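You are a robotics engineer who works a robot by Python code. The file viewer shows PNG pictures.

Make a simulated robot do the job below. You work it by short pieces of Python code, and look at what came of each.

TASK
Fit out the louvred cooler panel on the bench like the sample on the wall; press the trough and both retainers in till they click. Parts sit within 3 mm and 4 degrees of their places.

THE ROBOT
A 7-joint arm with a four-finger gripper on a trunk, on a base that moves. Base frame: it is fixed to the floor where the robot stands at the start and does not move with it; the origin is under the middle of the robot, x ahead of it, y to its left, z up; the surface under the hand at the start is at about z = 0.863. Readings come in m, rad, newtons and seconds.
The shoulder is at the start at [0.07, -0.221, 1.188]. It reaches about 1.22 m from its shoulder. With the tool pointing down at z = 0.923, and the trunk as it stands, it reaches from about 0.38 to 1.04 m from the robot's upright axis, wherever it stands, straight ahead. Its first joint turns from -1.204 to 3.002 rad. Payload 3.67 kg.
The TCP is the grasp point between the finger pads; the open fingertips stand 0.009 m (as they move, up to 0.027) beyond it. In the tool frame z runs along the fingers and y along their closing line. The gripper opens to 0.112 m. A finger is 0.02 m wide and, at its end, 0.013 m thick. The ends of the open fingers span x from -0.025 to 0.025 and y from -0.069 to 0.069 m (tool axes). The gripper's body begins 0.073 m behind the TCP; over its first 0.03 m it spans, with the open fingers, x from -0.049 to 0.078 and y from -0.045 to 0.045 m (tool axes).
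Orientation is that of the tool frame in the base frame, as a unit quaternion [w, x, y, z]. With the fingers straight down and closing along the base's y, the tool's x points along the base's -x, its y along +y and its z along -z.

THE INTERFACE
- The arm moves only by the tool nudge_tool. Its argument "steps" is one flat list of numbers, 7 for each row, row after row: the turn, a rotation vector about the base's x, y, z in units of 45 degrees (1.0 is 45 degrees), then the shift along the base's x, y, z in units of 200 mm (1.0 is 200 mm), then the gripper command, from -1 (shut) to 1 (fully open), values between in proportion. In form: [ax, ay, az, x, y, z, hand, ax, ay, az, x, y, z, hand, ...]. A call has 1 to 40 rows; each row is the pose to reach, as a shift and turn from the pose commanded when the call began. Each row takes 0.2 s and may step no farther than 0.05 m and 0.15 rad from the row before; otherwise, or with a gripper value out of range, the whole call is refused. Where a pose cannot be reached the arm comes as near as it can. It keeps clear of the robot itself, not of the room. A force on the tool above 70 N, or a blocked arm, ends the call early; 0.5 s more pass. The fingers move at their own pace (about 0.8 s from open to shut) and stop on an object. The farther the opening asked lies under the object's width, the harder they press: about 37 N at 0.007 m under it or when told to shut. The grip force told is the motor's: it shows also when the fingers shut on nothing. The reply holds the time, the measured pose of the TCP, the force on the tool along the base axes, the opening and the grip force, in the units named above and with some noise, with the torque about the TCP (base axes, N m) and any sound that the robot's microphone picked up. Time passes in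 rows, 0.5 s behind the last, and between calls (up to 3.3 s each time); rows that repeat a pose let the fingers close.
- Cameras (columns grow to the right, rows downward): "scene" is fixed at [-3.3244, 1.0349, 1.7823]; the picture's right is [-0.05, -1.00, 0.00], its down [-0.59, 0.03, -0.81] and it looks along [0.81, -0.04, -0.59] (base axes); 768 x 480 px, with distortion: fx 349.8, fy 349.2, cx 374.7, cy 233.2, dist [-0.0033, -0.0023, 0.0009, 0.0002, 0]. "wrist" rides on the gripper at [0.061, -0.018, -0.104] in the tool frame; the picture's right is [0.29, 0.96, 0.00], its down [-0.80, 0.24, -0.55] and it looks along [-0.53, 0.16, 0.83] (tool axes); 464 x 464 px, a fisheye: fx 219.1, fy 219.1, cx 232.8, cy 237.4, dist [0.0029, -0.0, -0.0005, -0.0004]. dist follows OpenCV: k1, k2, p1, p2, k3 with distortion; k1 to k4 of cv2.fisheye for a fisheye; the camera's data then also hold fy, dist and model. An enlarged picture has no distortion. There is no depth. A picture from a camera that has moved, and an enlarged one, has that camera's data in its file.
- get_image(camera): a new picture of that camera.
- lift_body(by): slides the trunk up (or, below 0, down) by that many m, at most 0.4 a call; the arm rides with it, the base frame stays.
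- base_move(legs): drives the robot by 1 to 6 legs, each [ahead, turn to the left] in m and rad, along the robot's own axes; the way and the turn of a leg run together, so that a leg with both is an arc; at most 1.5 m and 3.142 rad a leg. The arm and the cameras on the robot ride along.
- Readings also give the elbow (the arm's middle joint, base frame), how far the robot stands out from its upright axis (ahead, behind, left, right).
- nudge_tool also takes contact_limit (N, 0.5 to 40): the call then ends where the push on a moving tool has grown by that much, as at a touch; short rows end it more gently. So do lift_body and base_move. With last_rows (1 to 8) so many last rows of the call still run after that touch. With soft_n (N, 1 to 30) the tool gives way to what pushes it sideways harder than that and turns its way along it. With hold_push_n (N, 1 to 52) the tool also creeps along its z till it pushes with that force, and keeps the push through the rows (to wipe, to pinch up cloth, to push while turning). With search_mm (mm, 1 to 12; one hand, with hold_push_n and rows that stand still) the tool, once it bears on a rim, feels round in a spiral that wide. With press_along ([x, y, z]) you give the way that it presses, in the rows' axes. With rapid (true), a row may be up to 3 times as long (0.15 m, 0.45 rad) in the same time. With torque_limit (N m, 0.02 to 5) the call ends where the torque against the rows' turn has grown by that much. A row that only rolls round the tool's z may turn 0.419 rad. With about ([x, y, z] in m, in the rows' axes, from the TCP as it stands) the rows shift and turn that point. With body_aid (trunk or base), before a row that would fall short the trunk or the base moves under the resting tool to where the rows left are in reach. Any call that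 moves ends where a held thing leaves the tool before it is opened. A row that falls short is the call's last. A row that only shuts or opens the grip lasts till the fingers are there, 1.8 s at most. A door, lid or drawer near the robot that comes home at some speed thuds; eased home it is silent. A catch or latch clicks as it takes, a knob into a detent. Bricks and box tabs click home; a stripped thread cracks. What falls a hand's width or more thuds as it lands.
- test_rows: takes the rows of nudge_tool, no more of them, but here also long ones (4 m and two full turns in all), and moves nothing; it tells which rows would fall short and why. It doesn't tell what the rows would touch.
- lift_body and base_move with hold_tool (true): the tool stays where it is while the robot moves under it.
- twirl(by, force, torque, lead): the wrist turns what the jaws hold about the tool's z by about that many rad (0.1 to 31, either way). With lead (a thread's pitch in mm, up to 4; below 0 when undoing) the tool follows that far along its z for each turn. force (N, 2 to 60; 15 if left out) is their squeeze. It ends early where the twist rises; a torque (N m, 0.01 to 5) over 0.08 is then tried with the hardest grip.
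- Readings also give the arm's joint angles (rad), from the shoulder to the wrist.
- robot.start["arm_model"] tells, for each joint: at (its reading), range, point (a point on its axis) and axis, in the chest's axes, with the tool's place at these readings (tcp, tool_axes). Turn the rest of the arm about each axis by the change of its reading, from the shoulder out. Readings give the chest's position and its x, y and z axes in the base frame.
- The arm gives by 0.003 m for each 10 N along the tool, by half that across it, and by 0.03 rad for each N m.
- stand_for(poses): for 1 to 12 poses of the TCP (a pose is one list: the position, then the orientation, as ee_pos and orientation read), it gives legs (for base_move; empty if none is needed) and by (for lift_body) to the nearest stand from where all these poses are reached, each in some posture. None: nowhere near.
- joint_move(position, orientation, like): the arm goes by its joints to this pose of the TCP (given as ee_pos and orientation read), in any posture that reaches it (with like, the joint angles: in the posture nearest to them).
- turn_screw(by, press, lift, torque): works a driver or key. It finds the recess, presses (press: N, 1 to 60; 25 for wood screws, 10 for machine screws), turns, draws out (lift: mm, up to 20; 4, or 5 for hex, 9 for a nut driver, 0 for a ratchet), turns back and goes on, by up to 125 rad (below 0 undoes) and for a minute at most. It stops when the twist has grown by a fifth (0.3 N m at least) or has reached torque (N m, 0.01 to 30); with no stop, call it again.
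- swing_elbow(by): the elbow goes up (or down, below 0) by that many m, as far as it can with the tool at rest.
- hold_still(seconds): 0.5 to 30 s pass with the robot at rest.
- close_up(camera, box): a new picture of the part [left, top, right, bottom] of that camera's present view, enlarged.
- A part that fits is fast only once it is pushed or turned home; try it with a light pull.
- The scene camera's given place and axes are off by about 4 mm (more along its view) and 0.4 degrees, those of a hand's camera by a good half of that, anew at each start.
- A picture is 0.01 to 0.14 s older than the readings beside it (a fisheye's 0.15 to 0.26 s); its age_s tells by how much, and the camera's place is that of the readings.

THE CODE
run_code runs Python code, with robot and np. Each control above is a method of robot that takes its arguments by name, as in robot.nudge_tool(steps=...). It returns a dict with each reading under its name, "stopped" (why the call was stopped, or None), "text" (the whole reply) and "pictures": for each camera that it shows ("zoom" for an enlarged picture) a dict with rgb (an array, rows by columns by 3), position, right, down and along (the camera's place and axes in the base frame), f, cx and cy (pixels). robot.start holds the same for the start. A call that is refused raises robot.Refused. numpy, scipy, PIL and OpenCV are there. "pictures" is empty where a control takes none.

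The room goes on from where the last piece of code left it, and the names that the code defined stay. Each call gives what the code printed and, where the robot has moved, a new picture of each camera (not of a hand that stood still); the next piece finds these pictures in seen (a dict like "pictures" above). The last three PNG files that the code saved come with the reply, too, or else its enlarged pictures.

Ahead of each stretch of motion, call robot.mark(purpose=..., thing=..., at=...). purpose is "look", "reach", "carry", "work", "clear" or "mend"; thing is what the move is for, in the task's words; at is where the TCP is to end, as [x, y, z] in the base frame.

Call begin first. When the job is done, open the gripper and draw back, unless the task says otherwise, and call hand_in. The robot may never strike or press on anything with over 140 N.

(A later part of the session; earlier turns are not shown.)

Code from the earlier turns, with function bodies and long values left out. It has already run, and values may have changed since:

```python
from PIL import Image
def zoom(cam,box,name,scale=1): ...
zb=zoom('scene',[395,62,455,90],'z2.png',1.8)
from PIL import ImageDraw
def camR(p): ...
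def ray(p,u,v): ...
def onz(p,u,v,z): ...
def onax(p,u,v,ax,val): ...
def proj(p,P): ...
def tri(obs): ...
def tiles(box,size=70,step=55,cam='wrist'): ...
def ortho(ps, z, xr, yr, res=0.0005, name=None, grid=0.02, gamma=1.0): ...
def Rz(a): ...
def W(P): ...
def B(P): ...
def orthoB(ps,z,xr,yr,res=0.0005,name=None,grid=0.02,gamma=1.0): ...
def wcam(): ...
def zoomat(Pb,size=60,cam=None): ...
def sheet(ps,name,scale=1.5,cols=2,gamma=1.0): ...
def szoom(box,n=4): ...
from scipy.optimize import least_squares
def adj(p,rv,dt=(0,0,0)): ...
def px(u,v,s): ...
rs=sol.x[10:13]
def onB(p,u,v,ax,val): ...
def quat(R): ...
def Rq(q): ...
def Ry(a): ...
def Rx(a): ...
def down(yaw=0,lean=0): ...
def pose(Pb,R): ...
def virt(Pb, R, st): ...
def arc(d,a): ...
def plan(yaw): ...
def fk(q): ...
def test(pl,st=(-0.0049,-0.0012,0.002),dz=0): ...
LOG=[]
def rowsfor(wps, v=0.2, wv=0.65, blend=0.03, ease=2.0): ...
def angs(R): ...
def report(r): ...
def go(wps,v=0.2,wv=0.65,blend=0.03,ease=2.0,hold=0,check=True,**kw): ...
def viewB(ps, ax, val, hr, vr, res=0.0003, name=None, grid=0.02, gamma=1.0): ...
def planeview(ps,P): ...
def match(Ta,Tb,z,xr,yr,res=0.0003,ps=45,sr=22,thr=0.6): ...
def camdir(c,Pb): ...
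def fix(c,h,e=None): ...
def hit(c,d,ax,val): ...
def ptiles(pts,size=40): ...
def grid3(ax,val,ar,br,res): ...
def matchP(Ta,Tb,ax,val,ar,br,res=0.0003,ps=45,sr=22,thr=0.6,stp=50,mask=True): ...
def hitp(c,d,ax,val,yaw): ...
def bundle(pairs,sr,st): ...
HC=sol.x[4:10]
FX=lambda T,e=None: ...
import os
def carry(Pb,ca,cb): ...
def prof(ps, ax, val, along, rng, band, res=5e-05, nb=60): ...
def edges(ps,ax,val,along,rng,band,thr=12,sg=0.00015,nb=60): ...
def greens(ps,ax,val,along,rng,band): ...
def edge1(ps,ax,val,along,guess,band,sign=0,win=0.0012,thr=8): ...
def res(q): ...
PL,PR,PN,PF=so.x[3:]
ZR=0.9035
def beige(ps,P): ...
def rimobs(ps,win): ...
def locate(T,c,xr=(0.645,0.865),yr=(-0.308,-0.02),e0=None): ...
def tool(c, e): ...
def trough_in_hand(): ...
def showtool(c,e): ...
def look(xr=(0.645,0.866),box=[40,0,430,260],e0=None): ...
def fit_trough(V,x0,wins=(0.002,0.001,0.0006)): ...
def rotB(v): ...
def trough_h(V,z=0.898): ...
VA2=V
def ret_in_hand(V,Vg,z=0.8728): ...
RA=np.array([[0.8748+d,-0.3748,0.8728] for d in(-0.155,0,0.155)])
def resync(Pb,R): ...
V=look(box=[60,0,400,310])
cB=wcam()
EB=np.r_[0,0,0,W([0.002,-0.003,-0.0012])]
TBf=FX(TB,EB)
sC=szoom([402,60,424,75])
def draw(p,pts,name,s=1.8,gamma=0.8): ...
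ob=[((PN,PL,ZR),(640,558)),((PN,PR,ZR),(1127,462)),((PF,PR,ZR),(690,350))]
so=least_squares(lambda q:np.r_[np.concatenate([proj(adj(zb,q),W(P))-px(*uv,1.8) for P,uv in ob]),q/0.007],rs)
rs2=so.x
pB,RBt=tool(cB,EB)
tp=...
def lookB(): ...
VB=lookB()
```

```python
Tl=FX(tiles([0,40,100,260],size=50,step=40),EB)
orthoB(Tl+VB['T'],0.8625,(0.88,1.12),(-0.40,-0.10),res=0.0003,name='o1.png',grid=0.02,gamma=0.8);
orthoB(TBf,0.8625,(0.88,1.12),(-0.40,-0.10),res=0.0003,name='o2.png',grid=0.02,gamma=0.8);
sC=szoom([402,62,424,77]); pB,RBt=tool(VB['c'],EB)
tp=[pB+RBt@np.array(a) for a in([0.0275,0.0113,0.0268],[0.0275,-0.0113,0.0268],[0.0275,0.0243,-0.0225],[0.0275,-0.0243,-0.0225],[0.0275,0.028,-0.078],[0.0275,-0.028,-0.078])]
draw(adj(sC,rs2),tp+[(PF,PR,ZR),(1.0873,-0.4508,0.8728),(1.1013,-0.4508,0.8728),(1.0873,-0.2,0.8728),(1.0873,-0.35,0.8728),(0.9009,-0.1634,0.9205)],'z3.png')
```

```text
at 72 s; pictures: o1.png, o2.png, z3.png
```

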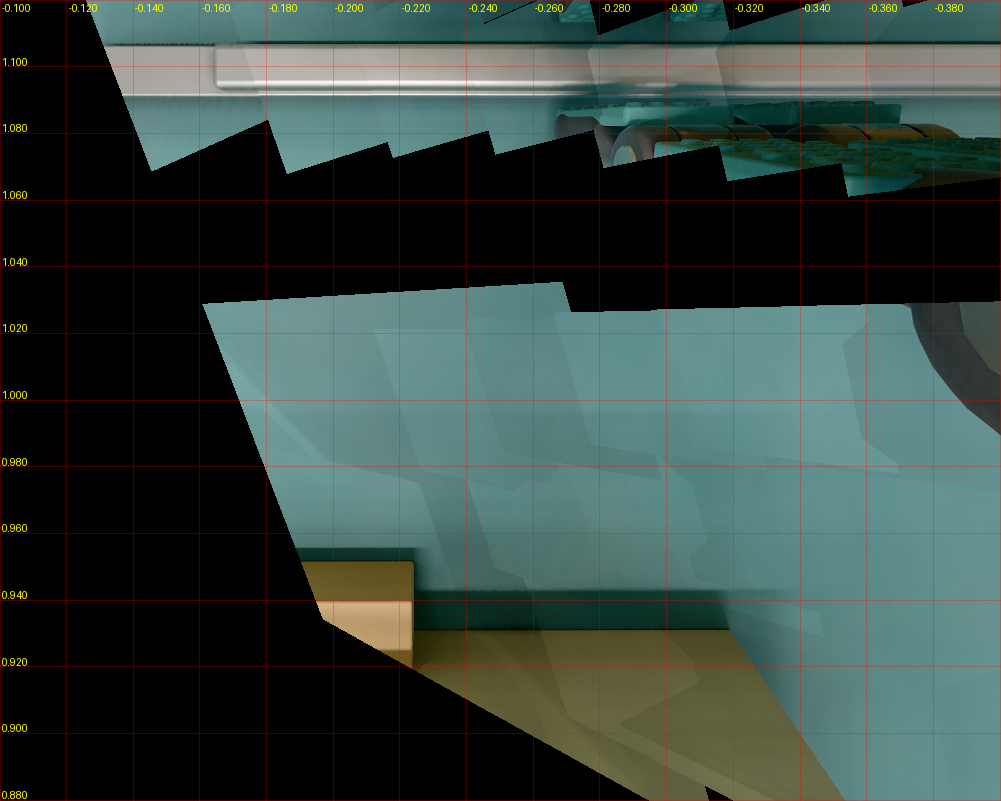

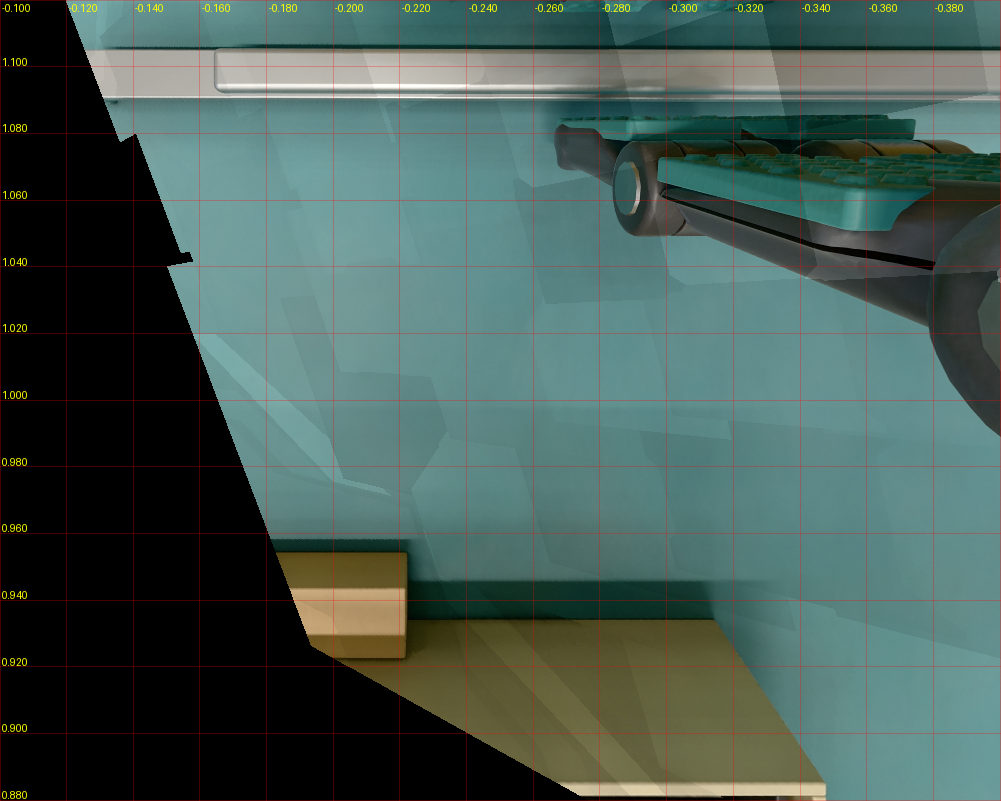

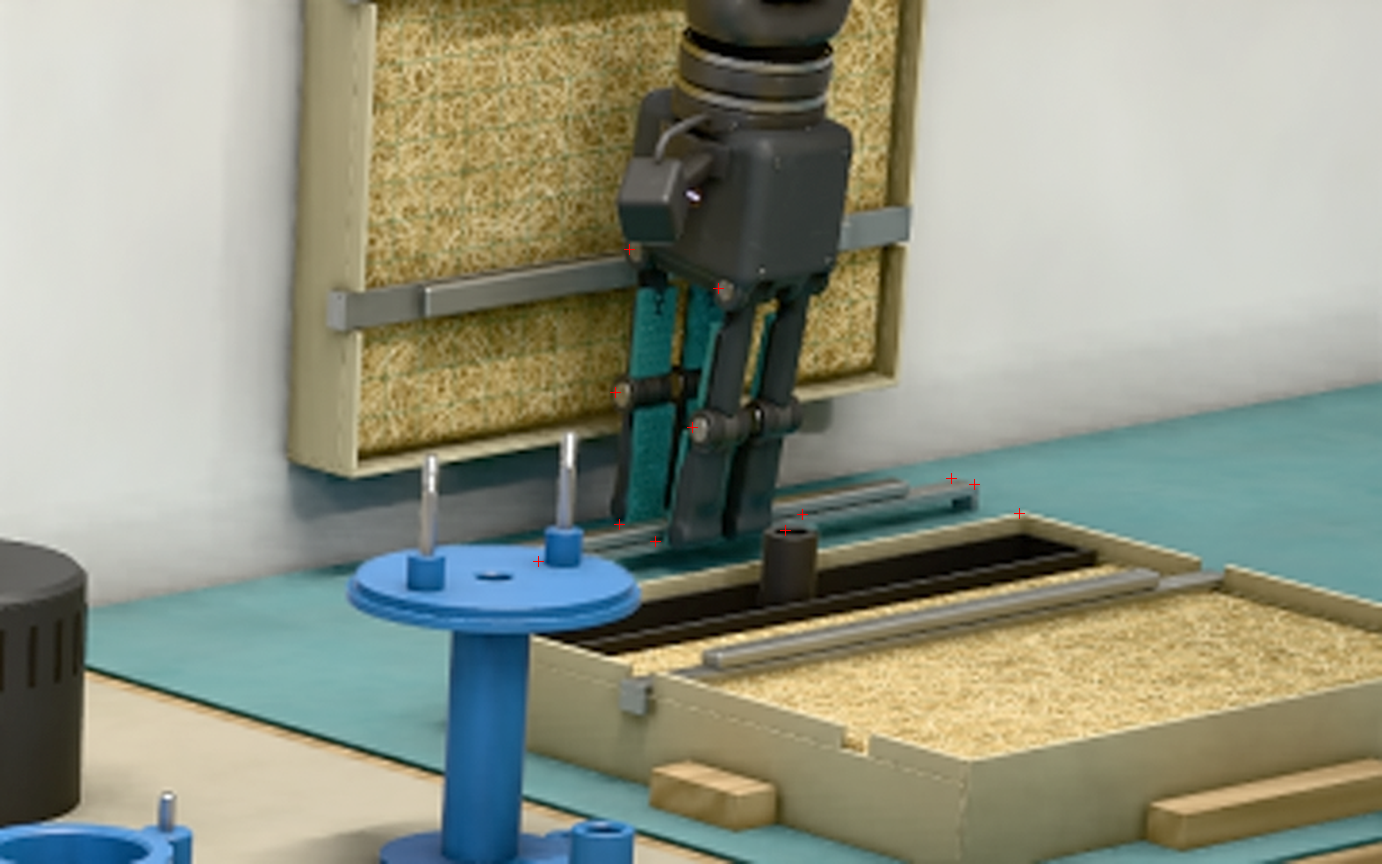

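```python
r=go([((1.0903,-0.2875,0.8990),None,None)],v=0.02,ease=0)
r=go([((1.0903,-0.2875,0.8990),None,0.0)],ease=0)
VB=lookB()
def cmpA(V):
    Tg=ret_in_hand(V,VA2)
    for x in (0.742,0.83,0.95): print(x,edges(Tg,2,0.8728,1,(-0.386,-0.363),(x-0.005,x+0.005),40))
    print(edges(Tg,2,0.8728,0,(0.74,0.77),(-0.375,-0.372),15)); return Tg
TgA=cmpA(V); TgB=cmpA(VB)
ims=[]
for T in (TgA,TgB): ims.append(orthoB(T,0.8728,(0.735,0.775),(-0.39,-0.36),res=0.00006,grid=0))
sheet(ims,'o1.png',1.2)
```

```text
t 72.5 B [ 1.0902 -0.2883  0.9004] cmd [ 1.0903 -0.2875  0.899 ] F [ 0.8 -0.1 -0.2] T [0.   0.   0.03] w 0.0226 gf 0.0 stopped None
   ('x', [-0.0044, 1.0, -0.005], 'y', [0.9923, 0.0049, 0.1242], 'z', [0.1242, -0.0044, -0.9923]) q [2.0, 0.016, -0.045, 1.049, 0.049, -0.827, 1.499] elbow [ 0.651 -0.264  1.368]
   {"joints allow a turn about the tool's z of": [1.745, -5.061]}
t 73.3 B [ 1.0904 -0.2875  0.9015] cmd [ 1.0903 -0.2875  0.899 ] F [-0.8 -0.2 -0.9] T [-0.01  0.02  0.03] w 0.0122 gf 37.3 stopped None
   ('x', [-0.0044, 1.0, -0.005], 'y', [0.9923, 0.0049, 0.1242], 'z', [0.1242, -0.0044, -0.9923]) q [2.0, 0.016, -0.045, 1.047, 0.049, -0.829, 1.499] elbow [ 0.651 -0.264  1.368]
   {'mean force': [-0.02, -0.04, 0.47], "joints allow a turn about the tool's z of": [1.745, -5.061]}
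tool in panel [ 1.0918 -0.2908  0.9001] [-3.3  0.3  5.4] minus cmd [ 1.5 -3.3  1.1]
0.246 [ 1.06121048 -0.22819044  0.99998077]
  B x -0.16 [(1.087, 221), (1.0876, -98), (1.1008, -177), (1.1016, 84)]
  B x -0.24 [(1.0867, 30), (1.0875, 300), (1.088, -176), (1.0888, -164), (1.0902, 136), (1.0916, -156), (1.1005, -56), (1.1018, -149), (1.1026, 62)]
  B x -0.39 [(1.0825, 81), (1.0835, 56), (1.0874, 39), (1.0881, 94), (1.0886, -44), (1.0895, -64), (1.0905, 47), (1.1025, -192), (1.1034, 75)]
rib end [(-0.1679, -47), (-0.1669, 47)]
rim far [] corner [(-0.319, 71), (-0.3185, -22)]
0.742 [(-0.3815, 176), (-0.368, -110), (-0.3648, 41), (-0.3643, -67), (-0.3638, 80)]
0.83 [(-0.3812, 225), (-0.3802, -248), (-0.3784, 116), (-0.3779, -88), (-0.3691, -65), (-0.3675, -75), (-0.3641, -73), (-0.3636, 92)]
0.95 [(-0.3812, 96), (-0.38, -50), (-0.3674, -62), (-0.3657, 43), (-0.364, -113), (-0.3635, 84)]
[(0.7519, -67), (0.753, 83), (0.7665, 15)]
0.742 [(-0.3817, 222), (-0.3811, -96), (-0.3682, -184), (-0.3675, 89)]
0.83 [(-0.3815, 283), (-0.3811, -169), (-0.3802, -149), (-0.3789, 129), (-0.3775, -150), (-0.3689, -55), (-0.3676, -147), (-0.3668, 64)]
0.95 [(-0.3813, 159), (-0.3802, -54), (-0.3792, 41), (-0.3675, -176), (-0.3667, 72)]
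[(0.7537, -42), (0.7547, 48)]
at 73 s; pictures: scene, wrist, o1.png
```

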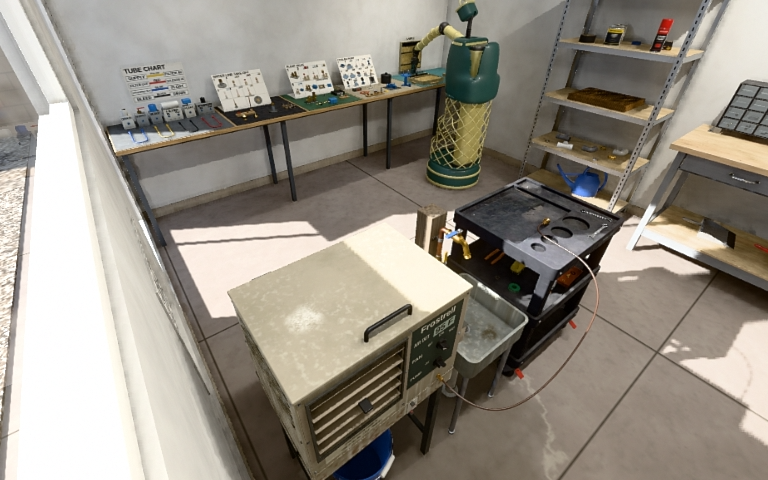

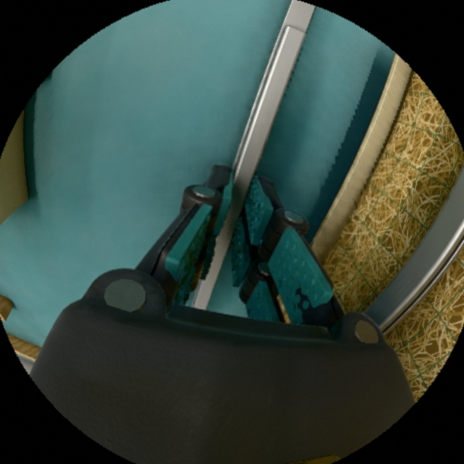

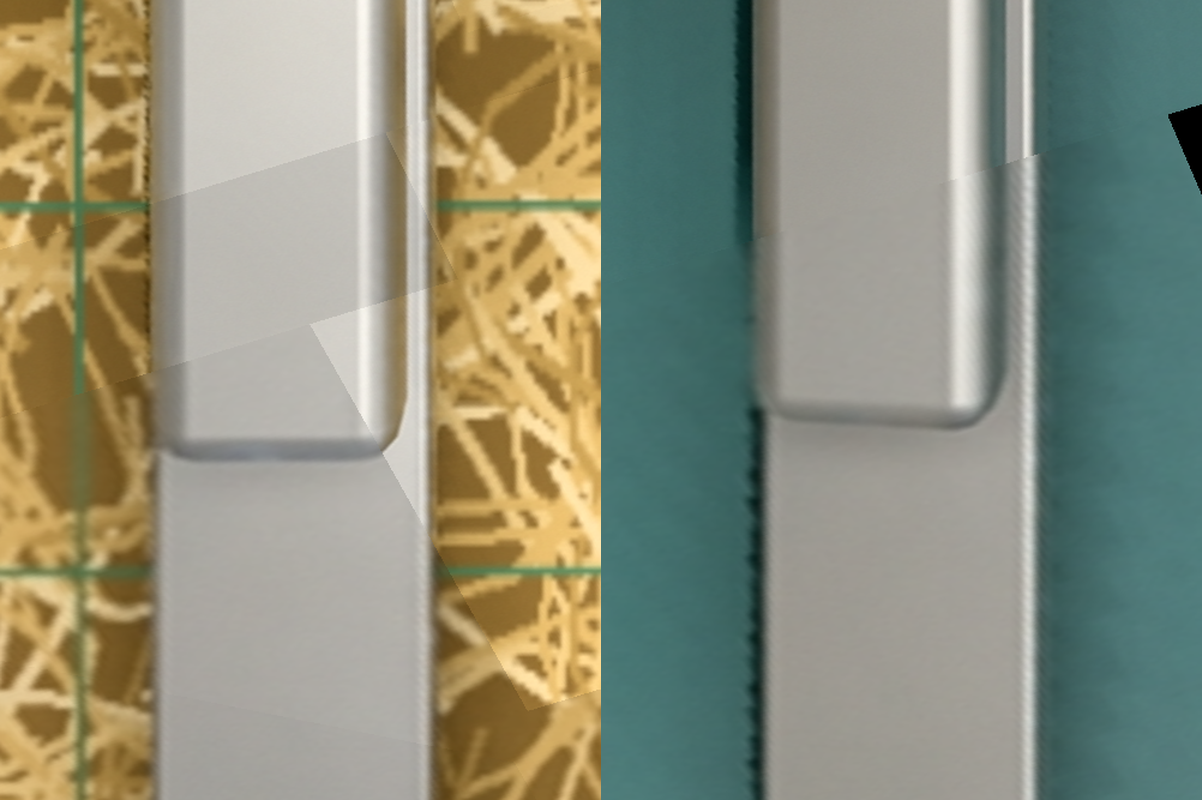

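```python
robot.mark(purpose='carry',thing='second retainer',at=W((0.6898,-0.1602,0.925)).tolist())
r=go([((1.087,-0.287,0.915),None,None),((1.01,-0.262,0.968),None,None),((0.72,-0.168,0.968),None,None),((0.6905,-0.1603,0.956),None,None),((0.6898,-0.1602,0.944),None,None)],v=0.12,blend=0.012,ease=3,hold=1)
assert not r['stopped']
V=look(box=[60,0,400,310]); TgB=cmpA(V)
RBm=RA+[0.0018,0,0]
print(carry(RBm,VA2['cf'],V['cf']).round(4))
ims=[]
for T in (TgA,TgB): ims.append(orthoB(T,0.8728,(0.735,0.775),(-0.39,-0.36),res=0.00006,grid=0))
sheet(ims,'o1.png',1.2)
s8=adj(szoom([408,64,440,83]),rs); sheet([s8],'z3.png',1.8,1,0.8)
```

```text
t 78.4 B [ 0.6886 -0.1599  0.9472] cmd [ 0.6898 -0.1602  0.944 ] F [-0.2  0.2 -0.5] T [-0.    0.01  0.  ] w 0.0122 gf 37.3 stopped None
   ('x', [-0.0044, 1.0, -0.005], 'y', [0.9923, 0.0049, 0.1242], 'z', [0.1242, -0.0044, -0.9923]) q [2.588, -0.154, 0.127, 2.231, 0.166, -0.223, 1.595] elbow [ 0.463 -0.168  1.606]
   {"joints allow a turn about the tool's z of": [0.873, -5.934]}
109 shift mm [2.94 2.5  0.  ] [0.73 0.68 0.  ]
121 shift mm [0.01 0.   0.  ] [0.05 0.05 0.  ]
122 shift mm [ 0.   -0.01  0.  ] [0.05 0.06 0.  ]
locate: rim pts 29 rot mrad [-1.4  2.5  1.8] shift mm [ 1.4 -3.4 -2.6] rms mm 0.062
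tool in panel [ 0.6892 -0.1645  0.9446] [-5.   1.4  5.7] minus cmd [-0.6 -4.3  0.6]
0.742 [(-0.3832, -47), (-0.3826, 83), (-0.3818, 168), (-0.3684, -145)]
0.83 [(-0.3829, -56), (-0.3815, 135), (-0.3804, -104), (-0.3781, 89), (-0.3775, -56), (-0.3689, -84), (-0.3677, 64), (-0.3668, 43), (-0.3661, -114), (-0.3656, 100), (-0.3648, 62), (-0.3644, -87)]
0.95 [(-0.3824, 54), (-0.3813, 113), (-0.3801, -49), (-0.3763, 43), (-0.3675, 58), (-0.3666, -96), (-0.3662, 100), (-0.3635, -63)]
[(0.7537, -119), (0.7547, 85), (0.7666, 21)]
[[ 0.691  -0.0087  0.9175]
 [ 0.6918 -0.1637  0.9174]
 [ 0.6925 -0.3187  0.9173]]
at 78 s; pictures: scene, wrist, o1.png, z3.png
```

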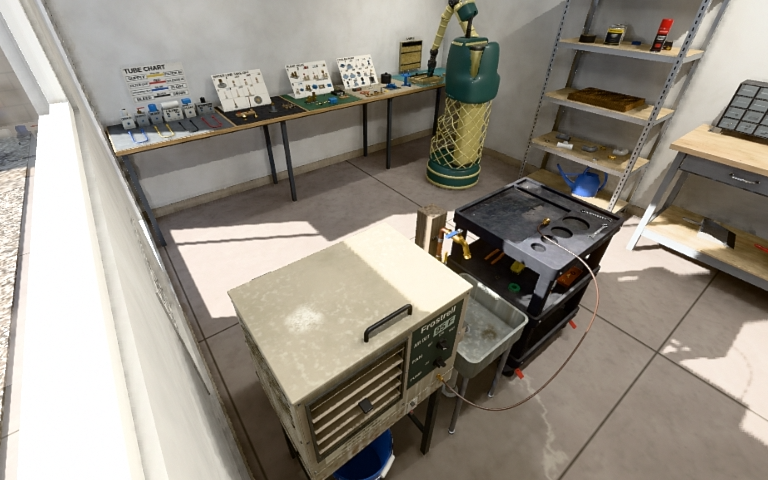

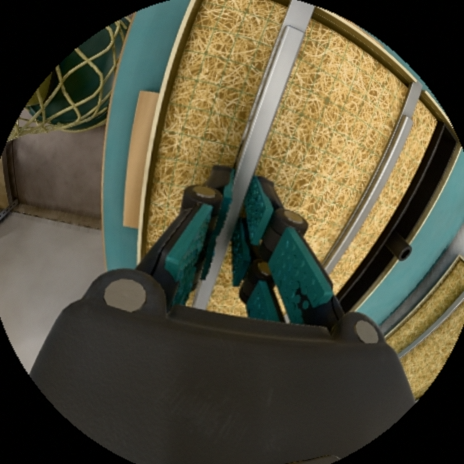

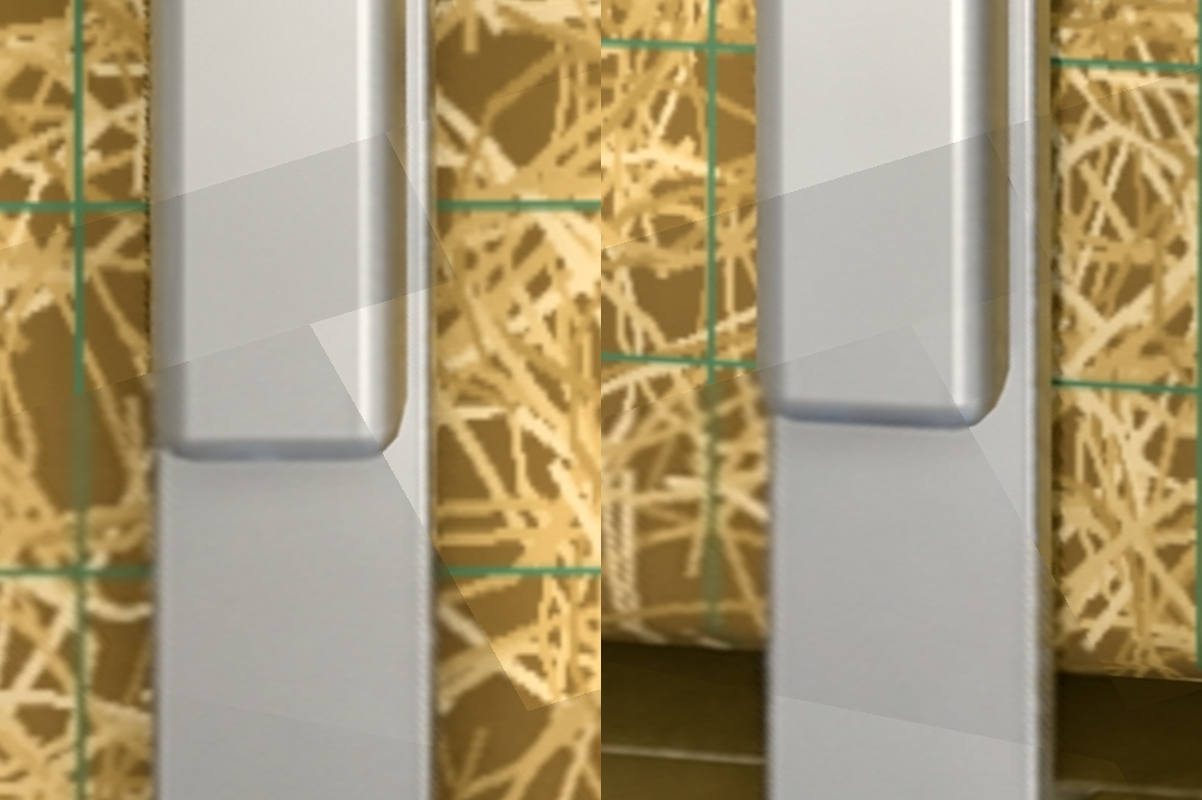

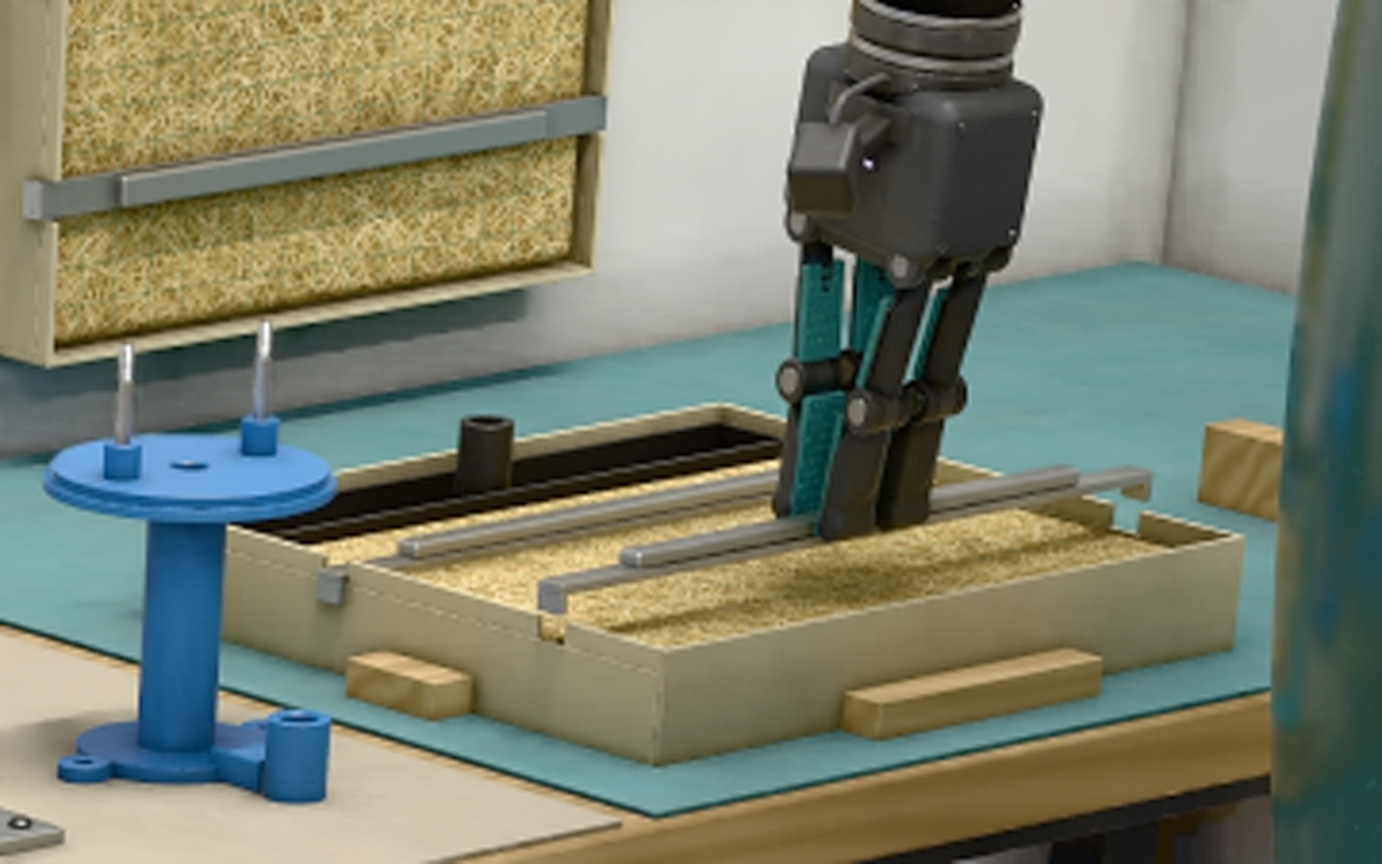

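```python
RBm=RA+np.array([[0.0015,-0.0004,0],[0.0015,-0.0002,0],[0.0015,0,0]])
RB_R=Rz(-0.006)@down(-90,7)
r=go([((0.6910,-0.1602,0.9415),RB_R,None),((0.6910,-0.1602,0.934),None,None)],v=0.015,blend=0,ease=0,contact_limit=4)
V=look(box=[60,0,400,310])
print(carry(RBm,VA2['cf'],V['cf']).round(4))
s8=adj(szoom([408,68,436,83]),rs); sheet([s8],'z3.png',1.8,1,0.8)
```

```text
t 79.6 B [ 0.6915 -0.1597  0.9358] cmd [ 0.691  -0.1602  0.934 ] F [-0.3  0.2 -1.4] T [0.01 0.01 0.01] w 0.0122 gf 36.9 stopped None
   ('x', [0.0026, 1.0, -0.0019], 'y', [0.9927, -0.0024, 0.1206], 'z', [0.1206, -0.0022, -0.9927]) q [2.566, -0.154, 0.124, 2.225, 0.171, -0.208, 1.597] elbow [ 0.474 -0.168  1.596]
   {"joints allow a turn about the tool's z of": [0.873, -5.934]}
106 shift mm [2.85 2.87 0.  ] [0.87 0.81 0.  ]
121 shift mm [0.01 0.01 0.  ] [0.05 0.06 0.  ]
121 shift mm [-0.   -0.01  0.  ] [0.05 0.06 0.  ]
locate: rim pts 29 rot mrad [-4.7  1.6  0. ] shift mm [-0.8 -3.2  1.3] rms mm 0.061
tool in panel [ 0.6904 -0.1642  0.9365] [-4.7  1.5  2.7] minus cmd [-0.6 -4.   2.5]
[[ 0.6932 -0.0081  0.9093]
 [ 0.6928 -0.1631  0.9092]
 [ 0.6923 -0.3181  0.9092]]
at 80 s; pictures: scene, wrist, z3.png
```

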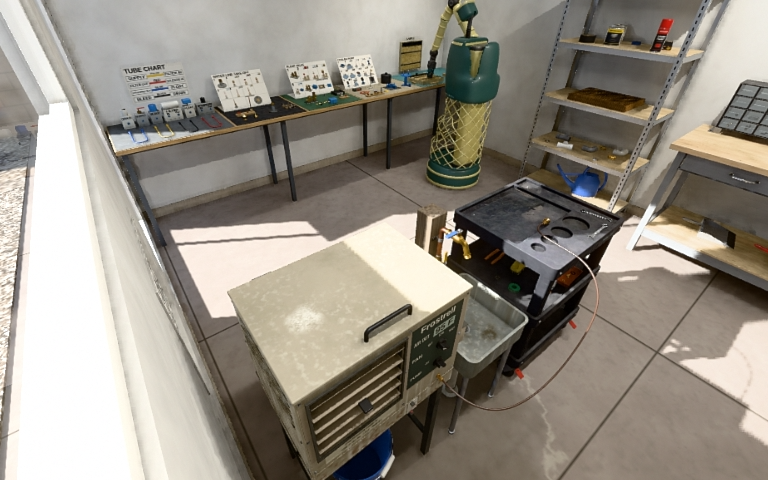

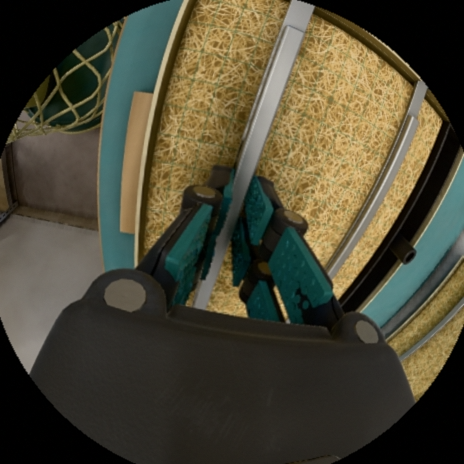

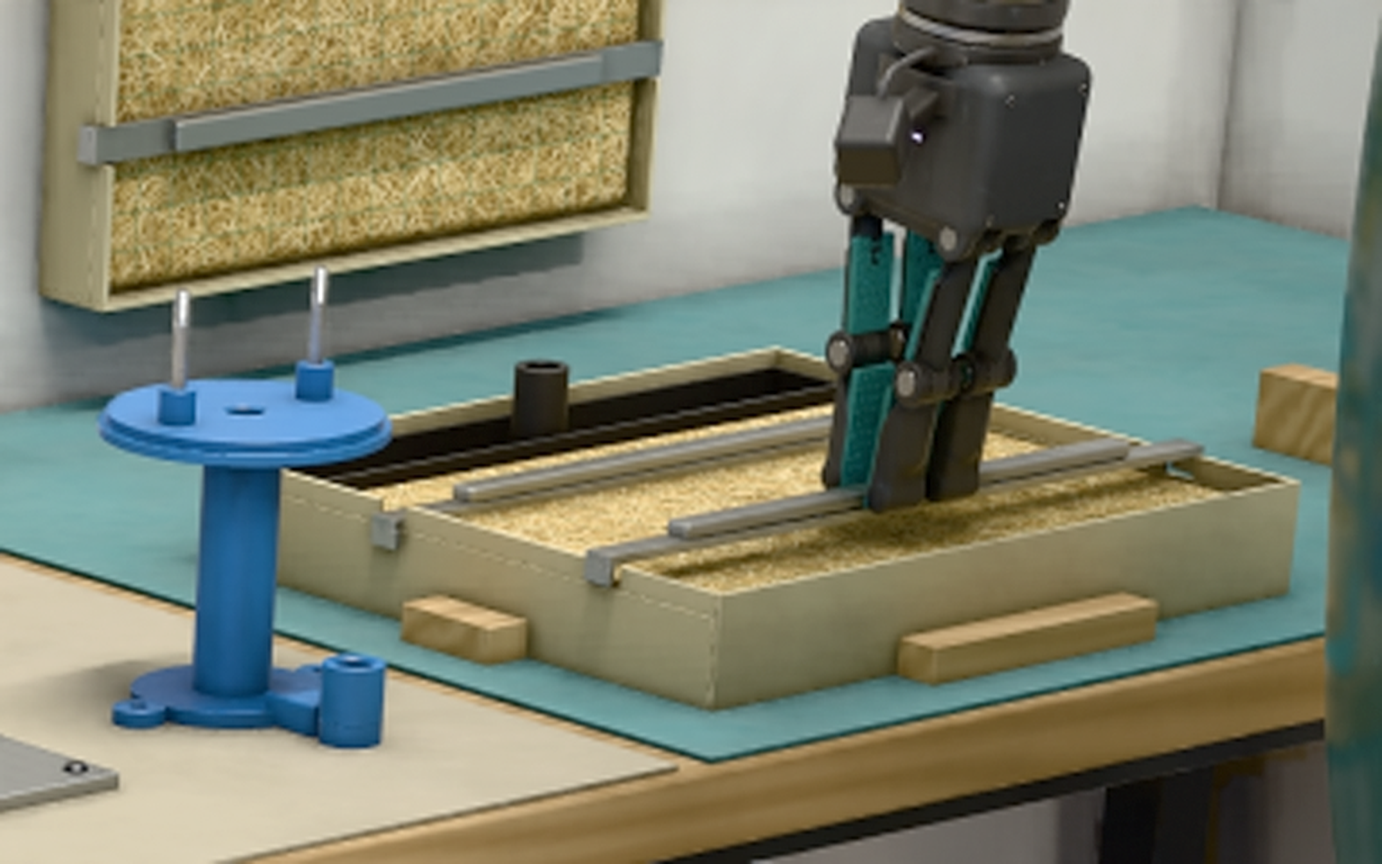

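```python
r=go([((0.6912,-0.1602,0.9265),None,None)],v=0.012,blend=0,ease=0,contact_limit=4)
V=look(box=[60,0,400,310])
print(carry(RBm,VA2['cf'],V['cf']).round(4)); TgB=cmpA(V)
s8=adj(szoom([408,68,436,83]),rs); sheet([s8],'z3.png',1.8,1,0.8)
```

```text
t 80.9 B [ 0.6908 -0.1604  0.9329] cmd [ 0.6908 -0.1604  0.9329] F [-0.7  0.4  0. ] T [-0.    0.01 -0.02] w 0.0122 gf 37.5 stopped stopped in row 4: the force on the tool changed by as much as was asked; the commanded pose now lies on the row's line, as far along as the tool got
   ('x', [0.0049, 1.0, 0.0056], 'y', [0.9915, -0.0055, 0.1303], 'z', [0.1303, 0.0049, -0.9915]) q [2.559, -0.145, 0.126, 2.227, 0.173, -0.194, 1.592] elbow [ 0.476 -0.172  1.599]
   {"joints allow a turn about the tool's z of": [0.873, -5.934], 'stopped in row 4': "the force on the tool changed by as much as was asked; the commanded pose now lies on the row's line, as far along as the tool got"}
109 shift mm [2.74 4.1  0.  ] [0.21 0.2  0.  ]
119 shift mm [ 0.01 -0.    0.  ] [0.05 0.05 0.  ]
119 shift mm [-0.   -0.01  0.  ] [0.05 0.06 0.  ]
locate: rim pts 28 rot mrad [-2.   0.8  2.2] shift mm [ 0.6 -5.  -1.3] rms mm 0.061
tool in panel [ 0.6906 -0.1647  0.9315] [-1.4  5.3  1.7] minus cmd [-0.2 -4.3 -1.4]
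[[ 0.6935 -0.0084  0.9058]
 [ 0.6931 -0.1634  0.9043]
 [ 0.6927 -0.3184  0.9029]]
0.742 [(-0.3823, 78), (-0.3815, 150), (-0.3681, -126), (-0.3643, 54)]
0.83 [(-0.3822, 67), (-0.3814, 134), (-0.3803, -128), (-0.3789, 62), (-0.3781, 85), (-0.3689, -99), (-0.3675, 65), (-0.3667, 42), (-0.3661, -46), (-0.3649, 40), (-0.3641, -113), (-0.3637, 103)]
0.95 [(-0.3827, 49), (-0.3812, 99), (-0.3802, -59), (-0.3763, 41), (-0.3677, -74), (-0.3633, -87)]
[(0.753, -130), (0.7541, 101), (0.7666, 18)]
at 81 s; pictures: scene, wrist, z3.png
```

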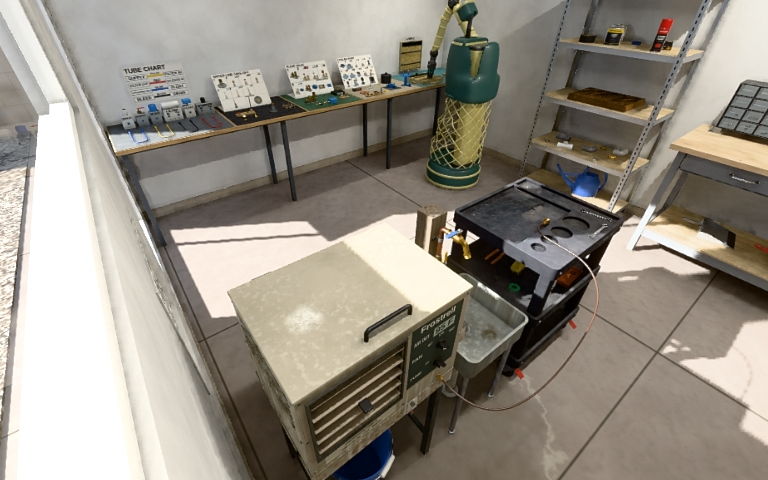

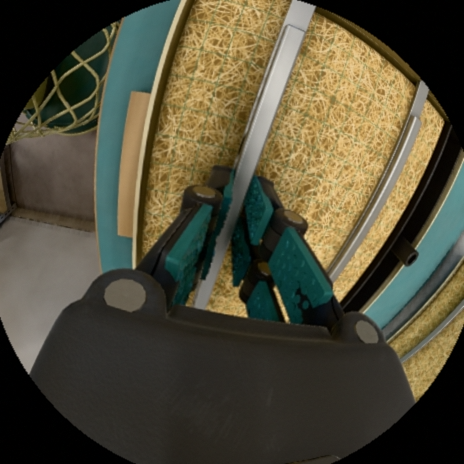

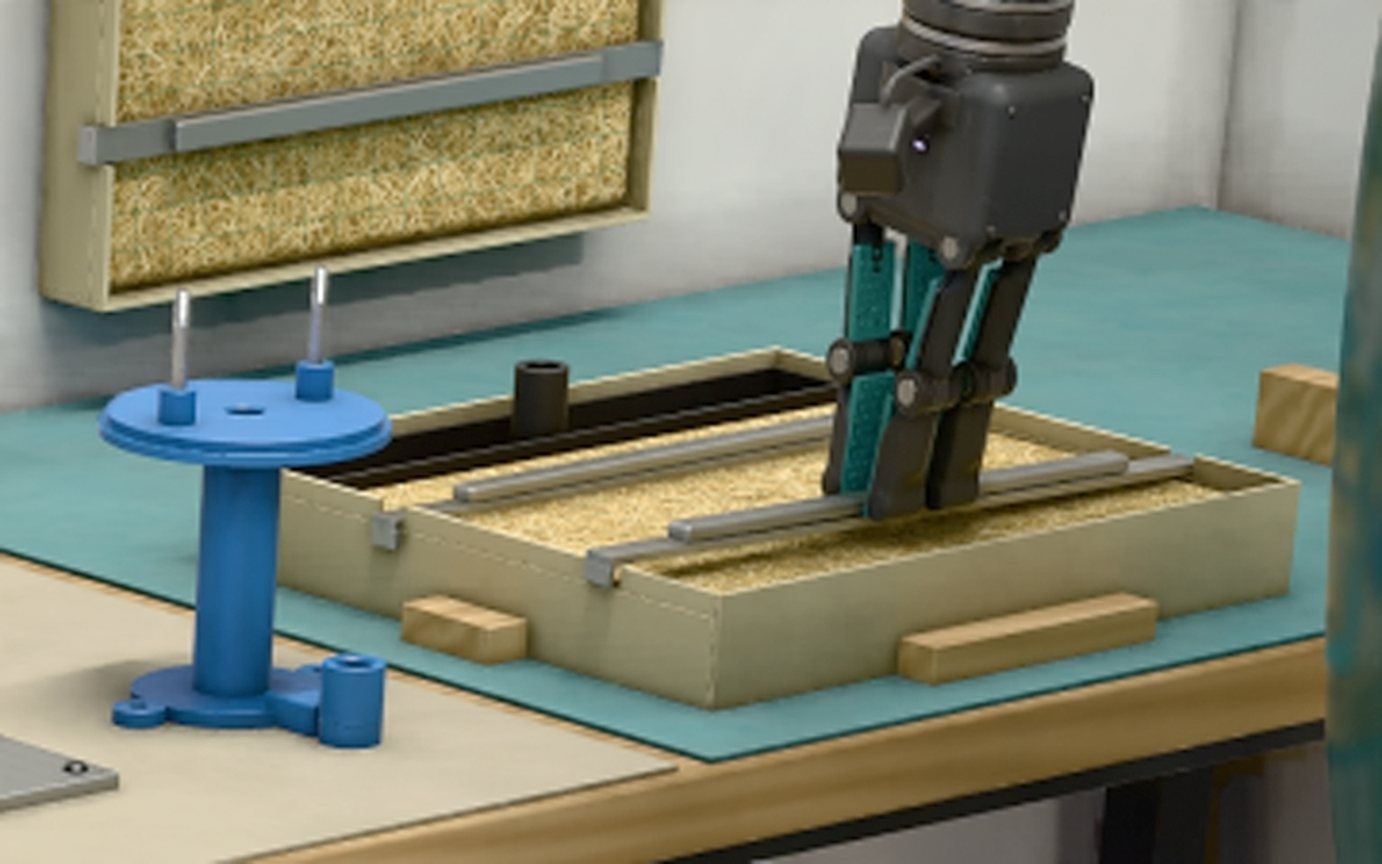

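```python
Tz=FX([robot.close_up(camera='wrist',box=b)['pictures']['zoom'] for b in([290,0,330,40],[300,0,324,24],[280,0,304,24])],V['e'])
orthoB(V['T']+Tz,0.9068,(0.675,0.72),(-0.05,0.0),res=0.00005,name='o1.png',grid=0.005,gamma=0.9);
for y,z in((-0.03,0.9066),(-0.12,0.905),(-0.24,0.9027)): print(y,edges(V['T'],2,z,0,(0.682,0.704),(y-0.005,y+0.005),60))
print(B(V['cf']['position']))
```

```text
-0.03 [(0.6868, 149), (0.7004, -118)]
-0.12 [(0.686, 64), (0.6867, 125), (0.6878, -121), (0.6901, 80), (0.6995, -94), (0.7009, 68)]
-0.24 [(0.6867, 126), (0.6877, -72), (0.7007, -67)]
[ 0.66016165 -0.10254675  1.03170461]
at 81 s; pictures: o1.png
```

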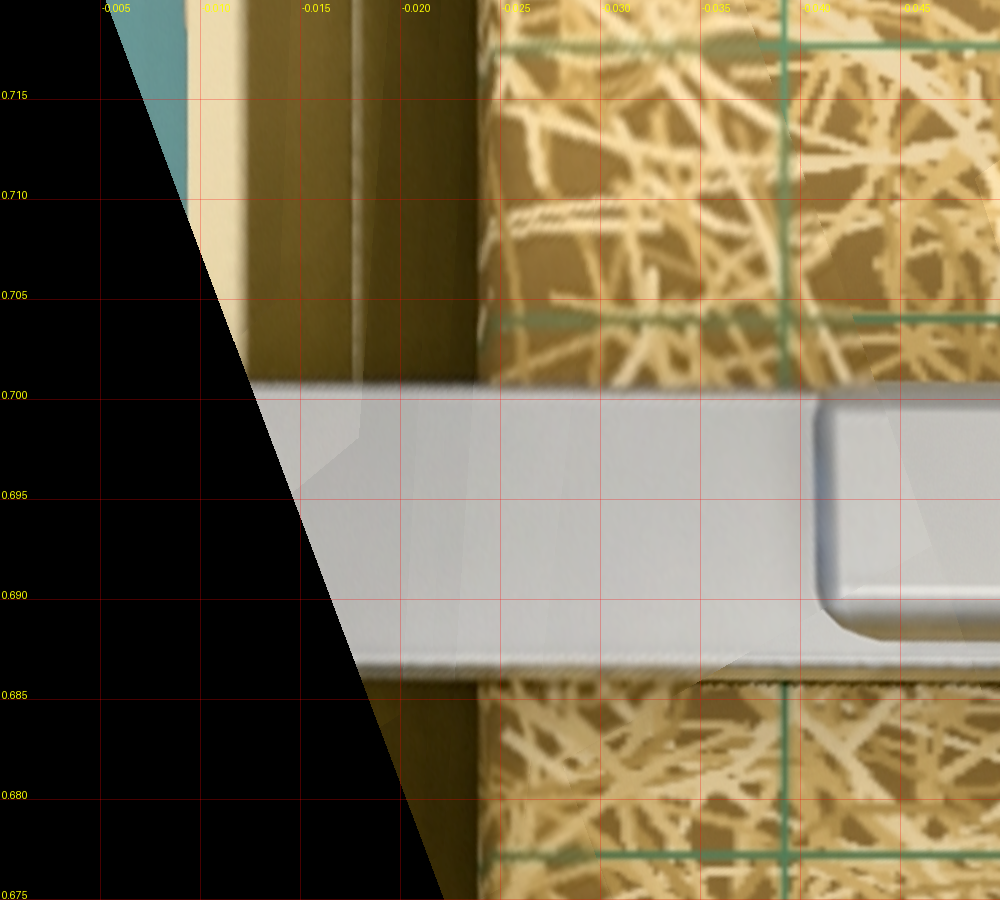

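```python
resync((0.6911,-0.1602,0.9305),RB_R)
RB_R2=rotB([-0.012,0,0])@RB_R
r=go([((0.6898,-0.1602,0.9308),None,None),((0.6898,-0.1599,0.9285),RB_R2,None)],v=0.006,blend=0,ease=0,contact_limit=4)
V=look(box=[60,0,400,310])
print(carry(RBm,VA2['cf'],V['cf']).round(4)); TgB=cmpA(V)
s8=adj(szoom([408,68,436,83]),rs); sheet([s8],'z3.png',1.8,1,0.8)
```

```text
t 82.3 B [ 0.6907 -0.1604  0.9323] cmd [ 0.6907 -0.1604  0.9323] F [ 0.6 -0.4 -1.2] T [ 0.   -0.01 -0.01] w 0.0122 gf 37.1 stopped stopped in row 4: the force on the tool changed by as much as was asked; the commanded pose now lies on the row's line, as far along as the tool got
   ('x', [0.0028, 1.0, -0.0043], 'y', [0.9911, -0.0022, 0.1331], 'z', [0.1331, -0.0047, -0.9911]) q [2.562, -0.159, 0.124, 2.231, 0.175, -0.188, 1.595] elbow [ 0.474 -0.166  1.599]
   {"joints allow a turn about the tool's z of": [0.698, -5.934], 'stopped in row 4': "the force on the tool changed by as much as was asked; the commanded pose now lies on the row's line, as far along as the tool got"}
110 shift mm [4.29 3.2  0.  ] [0.46 0.31 0.  ]
119 shift mm [0. 0. 0.] [0.05 0.05 0.  ]
119 shift mm [-0.   -0.01  0.  ] [0.05 0.05 0.  ]
locate: rim pts 28 rot mrad [ 4.3  5.1 -0.3] shift mm [-0.2 -4.9 -1. ] rms mm 0.065
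tool in panel [ 0.6899 -0.1645  0.9316] [ 3.7  7.4 -1.6] minus cmd [-0.8 -4.2 -0.7]
[[ 0.693  -0.0084  0.9051]
 [ 0.6925 -0.1634  0.9044]
 [ 0.6919 -0.3184  0.9037]]
0.742 [(-0.3827, -47), (-0.3822, 80), (-0.3814, 145), (-0.368, -117), (-0.3643, -44), (-0.3637, 58)]
0.83 [(-0.3821, 55), (-0.3814, 140), (-0.3803, -138), (-0.3789, 65), (-0.378, 88), (-0.3689, -102), (-0.3671, 47), (-0.3661, 40), (-0.3655, -43), (-0.3635, -111), (-0.3632, 62)]
0.95 [(-0.3826, 50), (-0.3812, 98), (-0.3802, -61), (-0.3763, 43), (-0.3677, -60)]
[(0.7529, -147), (0.754, 108)]
at 82 s; pictures: scene, wrist, z3.png
```

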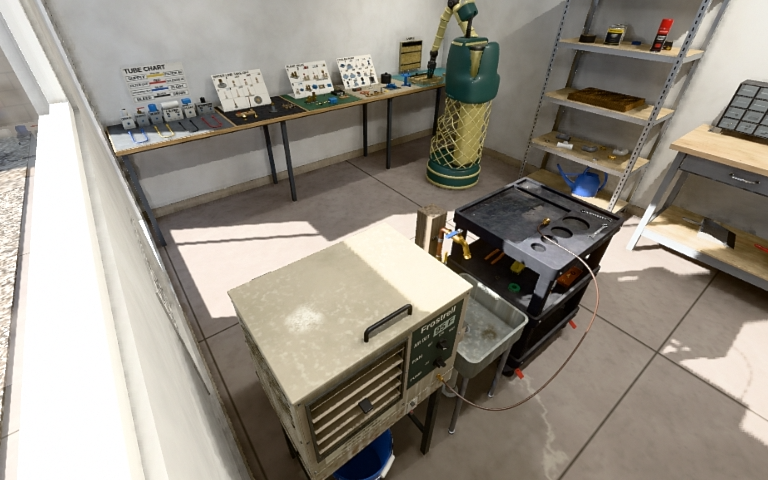

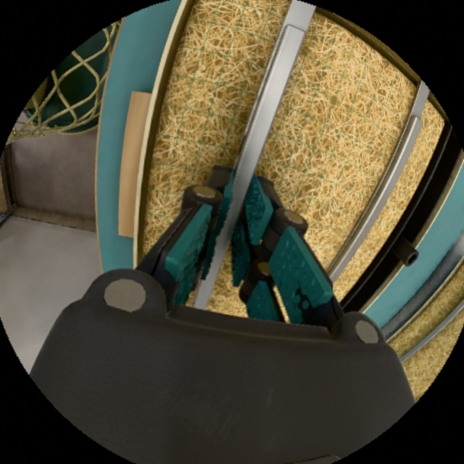

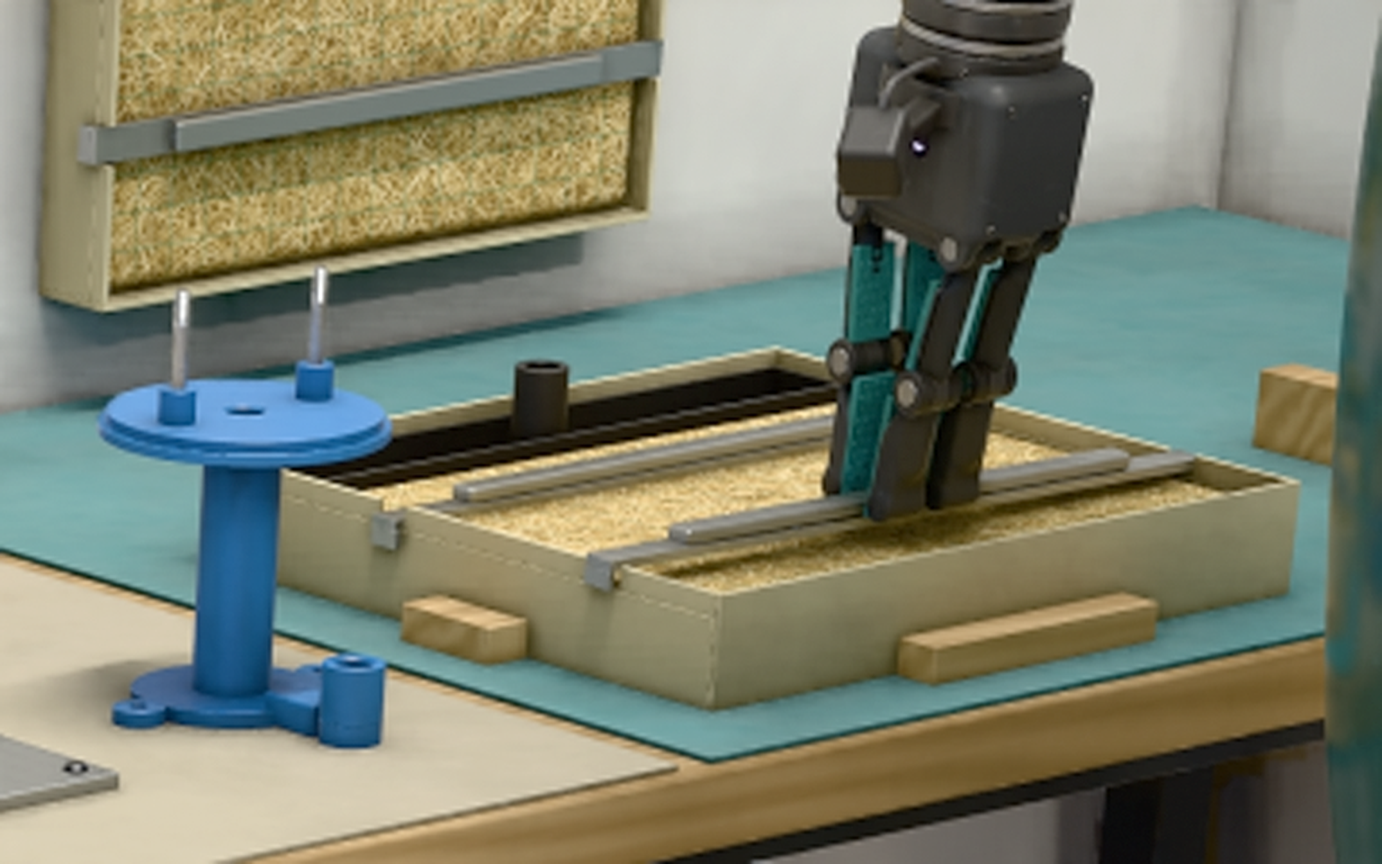

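```python
sH=adj(szoom([412,72,432,82],n=8),rs2)
ims=[]
for x in (0.8154,0.6929):
    viewB([sH],1,-0.0029,(x-0.025,x+0.025),(0.878,0.92),res=0.00007,name='t.png',grid=0.005); ims.append(Image.open('t.png').copy())
os.remove('t.png'); sheet(ims,'o1.png',1)
print('A hook x',edges([sH],1,-0.0029,0,(0.798,0.832),(0.889,0.894),5,sg=0.0004),'z',edges([sH],1,-0.0029,2,(0.882,0.912),(0.811,0.82),4,sg=0.0004))
print('B hook x',edges([sH],1,-0.0029,0,(0.6755,0.7095),(0.896,0.901),5,sg=0.0004),'z',edges([sH],1,-0.0029,2,(0.888,0.915),(0.6885,0.6975),4,sg=0.0004))
print('A rib end',edges(V['T'],2,0.8988,1,(-0.048,-0.034),(0.815,0.819),20))
for z in (0.904,0.905,0.906): print('B rib end',z,edges(V['T'],2,z,1,(-0.048,-0.034),(0.693,0.697),20),edges(V['T'],2,z,0,(0.682,0.704),(-0.035,-0.025),60))
print('A strip',edges(V['T'],2,0.8988,0,(0.80,0.828),(-0.035,-0.025),40),'A end',edges(V['T'],2,0.8988,1,(-0.01,0.004),(0.812,0.818),30))
orthoB(V['T'],0.905,(0.67,0.84),(-0.07,0.01),res=0.00015,name='o2.png',grid=0.01,gamma=0.9);
```

```text
A hook x [(0.8019, -8), (0.8051, 17)] z [(0.8868, -5), (0.8893, 18), (0.899, 9), (0.9009, -9), (0.9027, 13), (0.9055, 35), (0.9103, -69)]
B hook x [(0.6787, -19), (0.6823, 13)] z [(0.8941, -6), (0.8965, 17), (0.9082, 27), (0.913, -13)]
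A rib end [(-0.0418, -83), (-0.0407, 21), (-0.0344, -38)]
B rib end 0.904 [(-0.0405, -106), (-0.0394, 148)] [(0.686, 92), (0.6868, 144), (0.7006, -107)]
B rib end 0.905 [(-0.041, -107), (-0.0399, 150)] [(0.6858, 87), (0.6866, 143), (0.7003, -108)]
B rib end 0.906 [(-0.0415, -108), (-0.0404, 150)] [(0.6864, 145), (0.7, -109)]
A strip [(0.8038, -48), (0.8081, 144), (0.8091, -80)] A end [(-0.0029, -82)]
at 82 s; pictures: o1.png, o2.png
```

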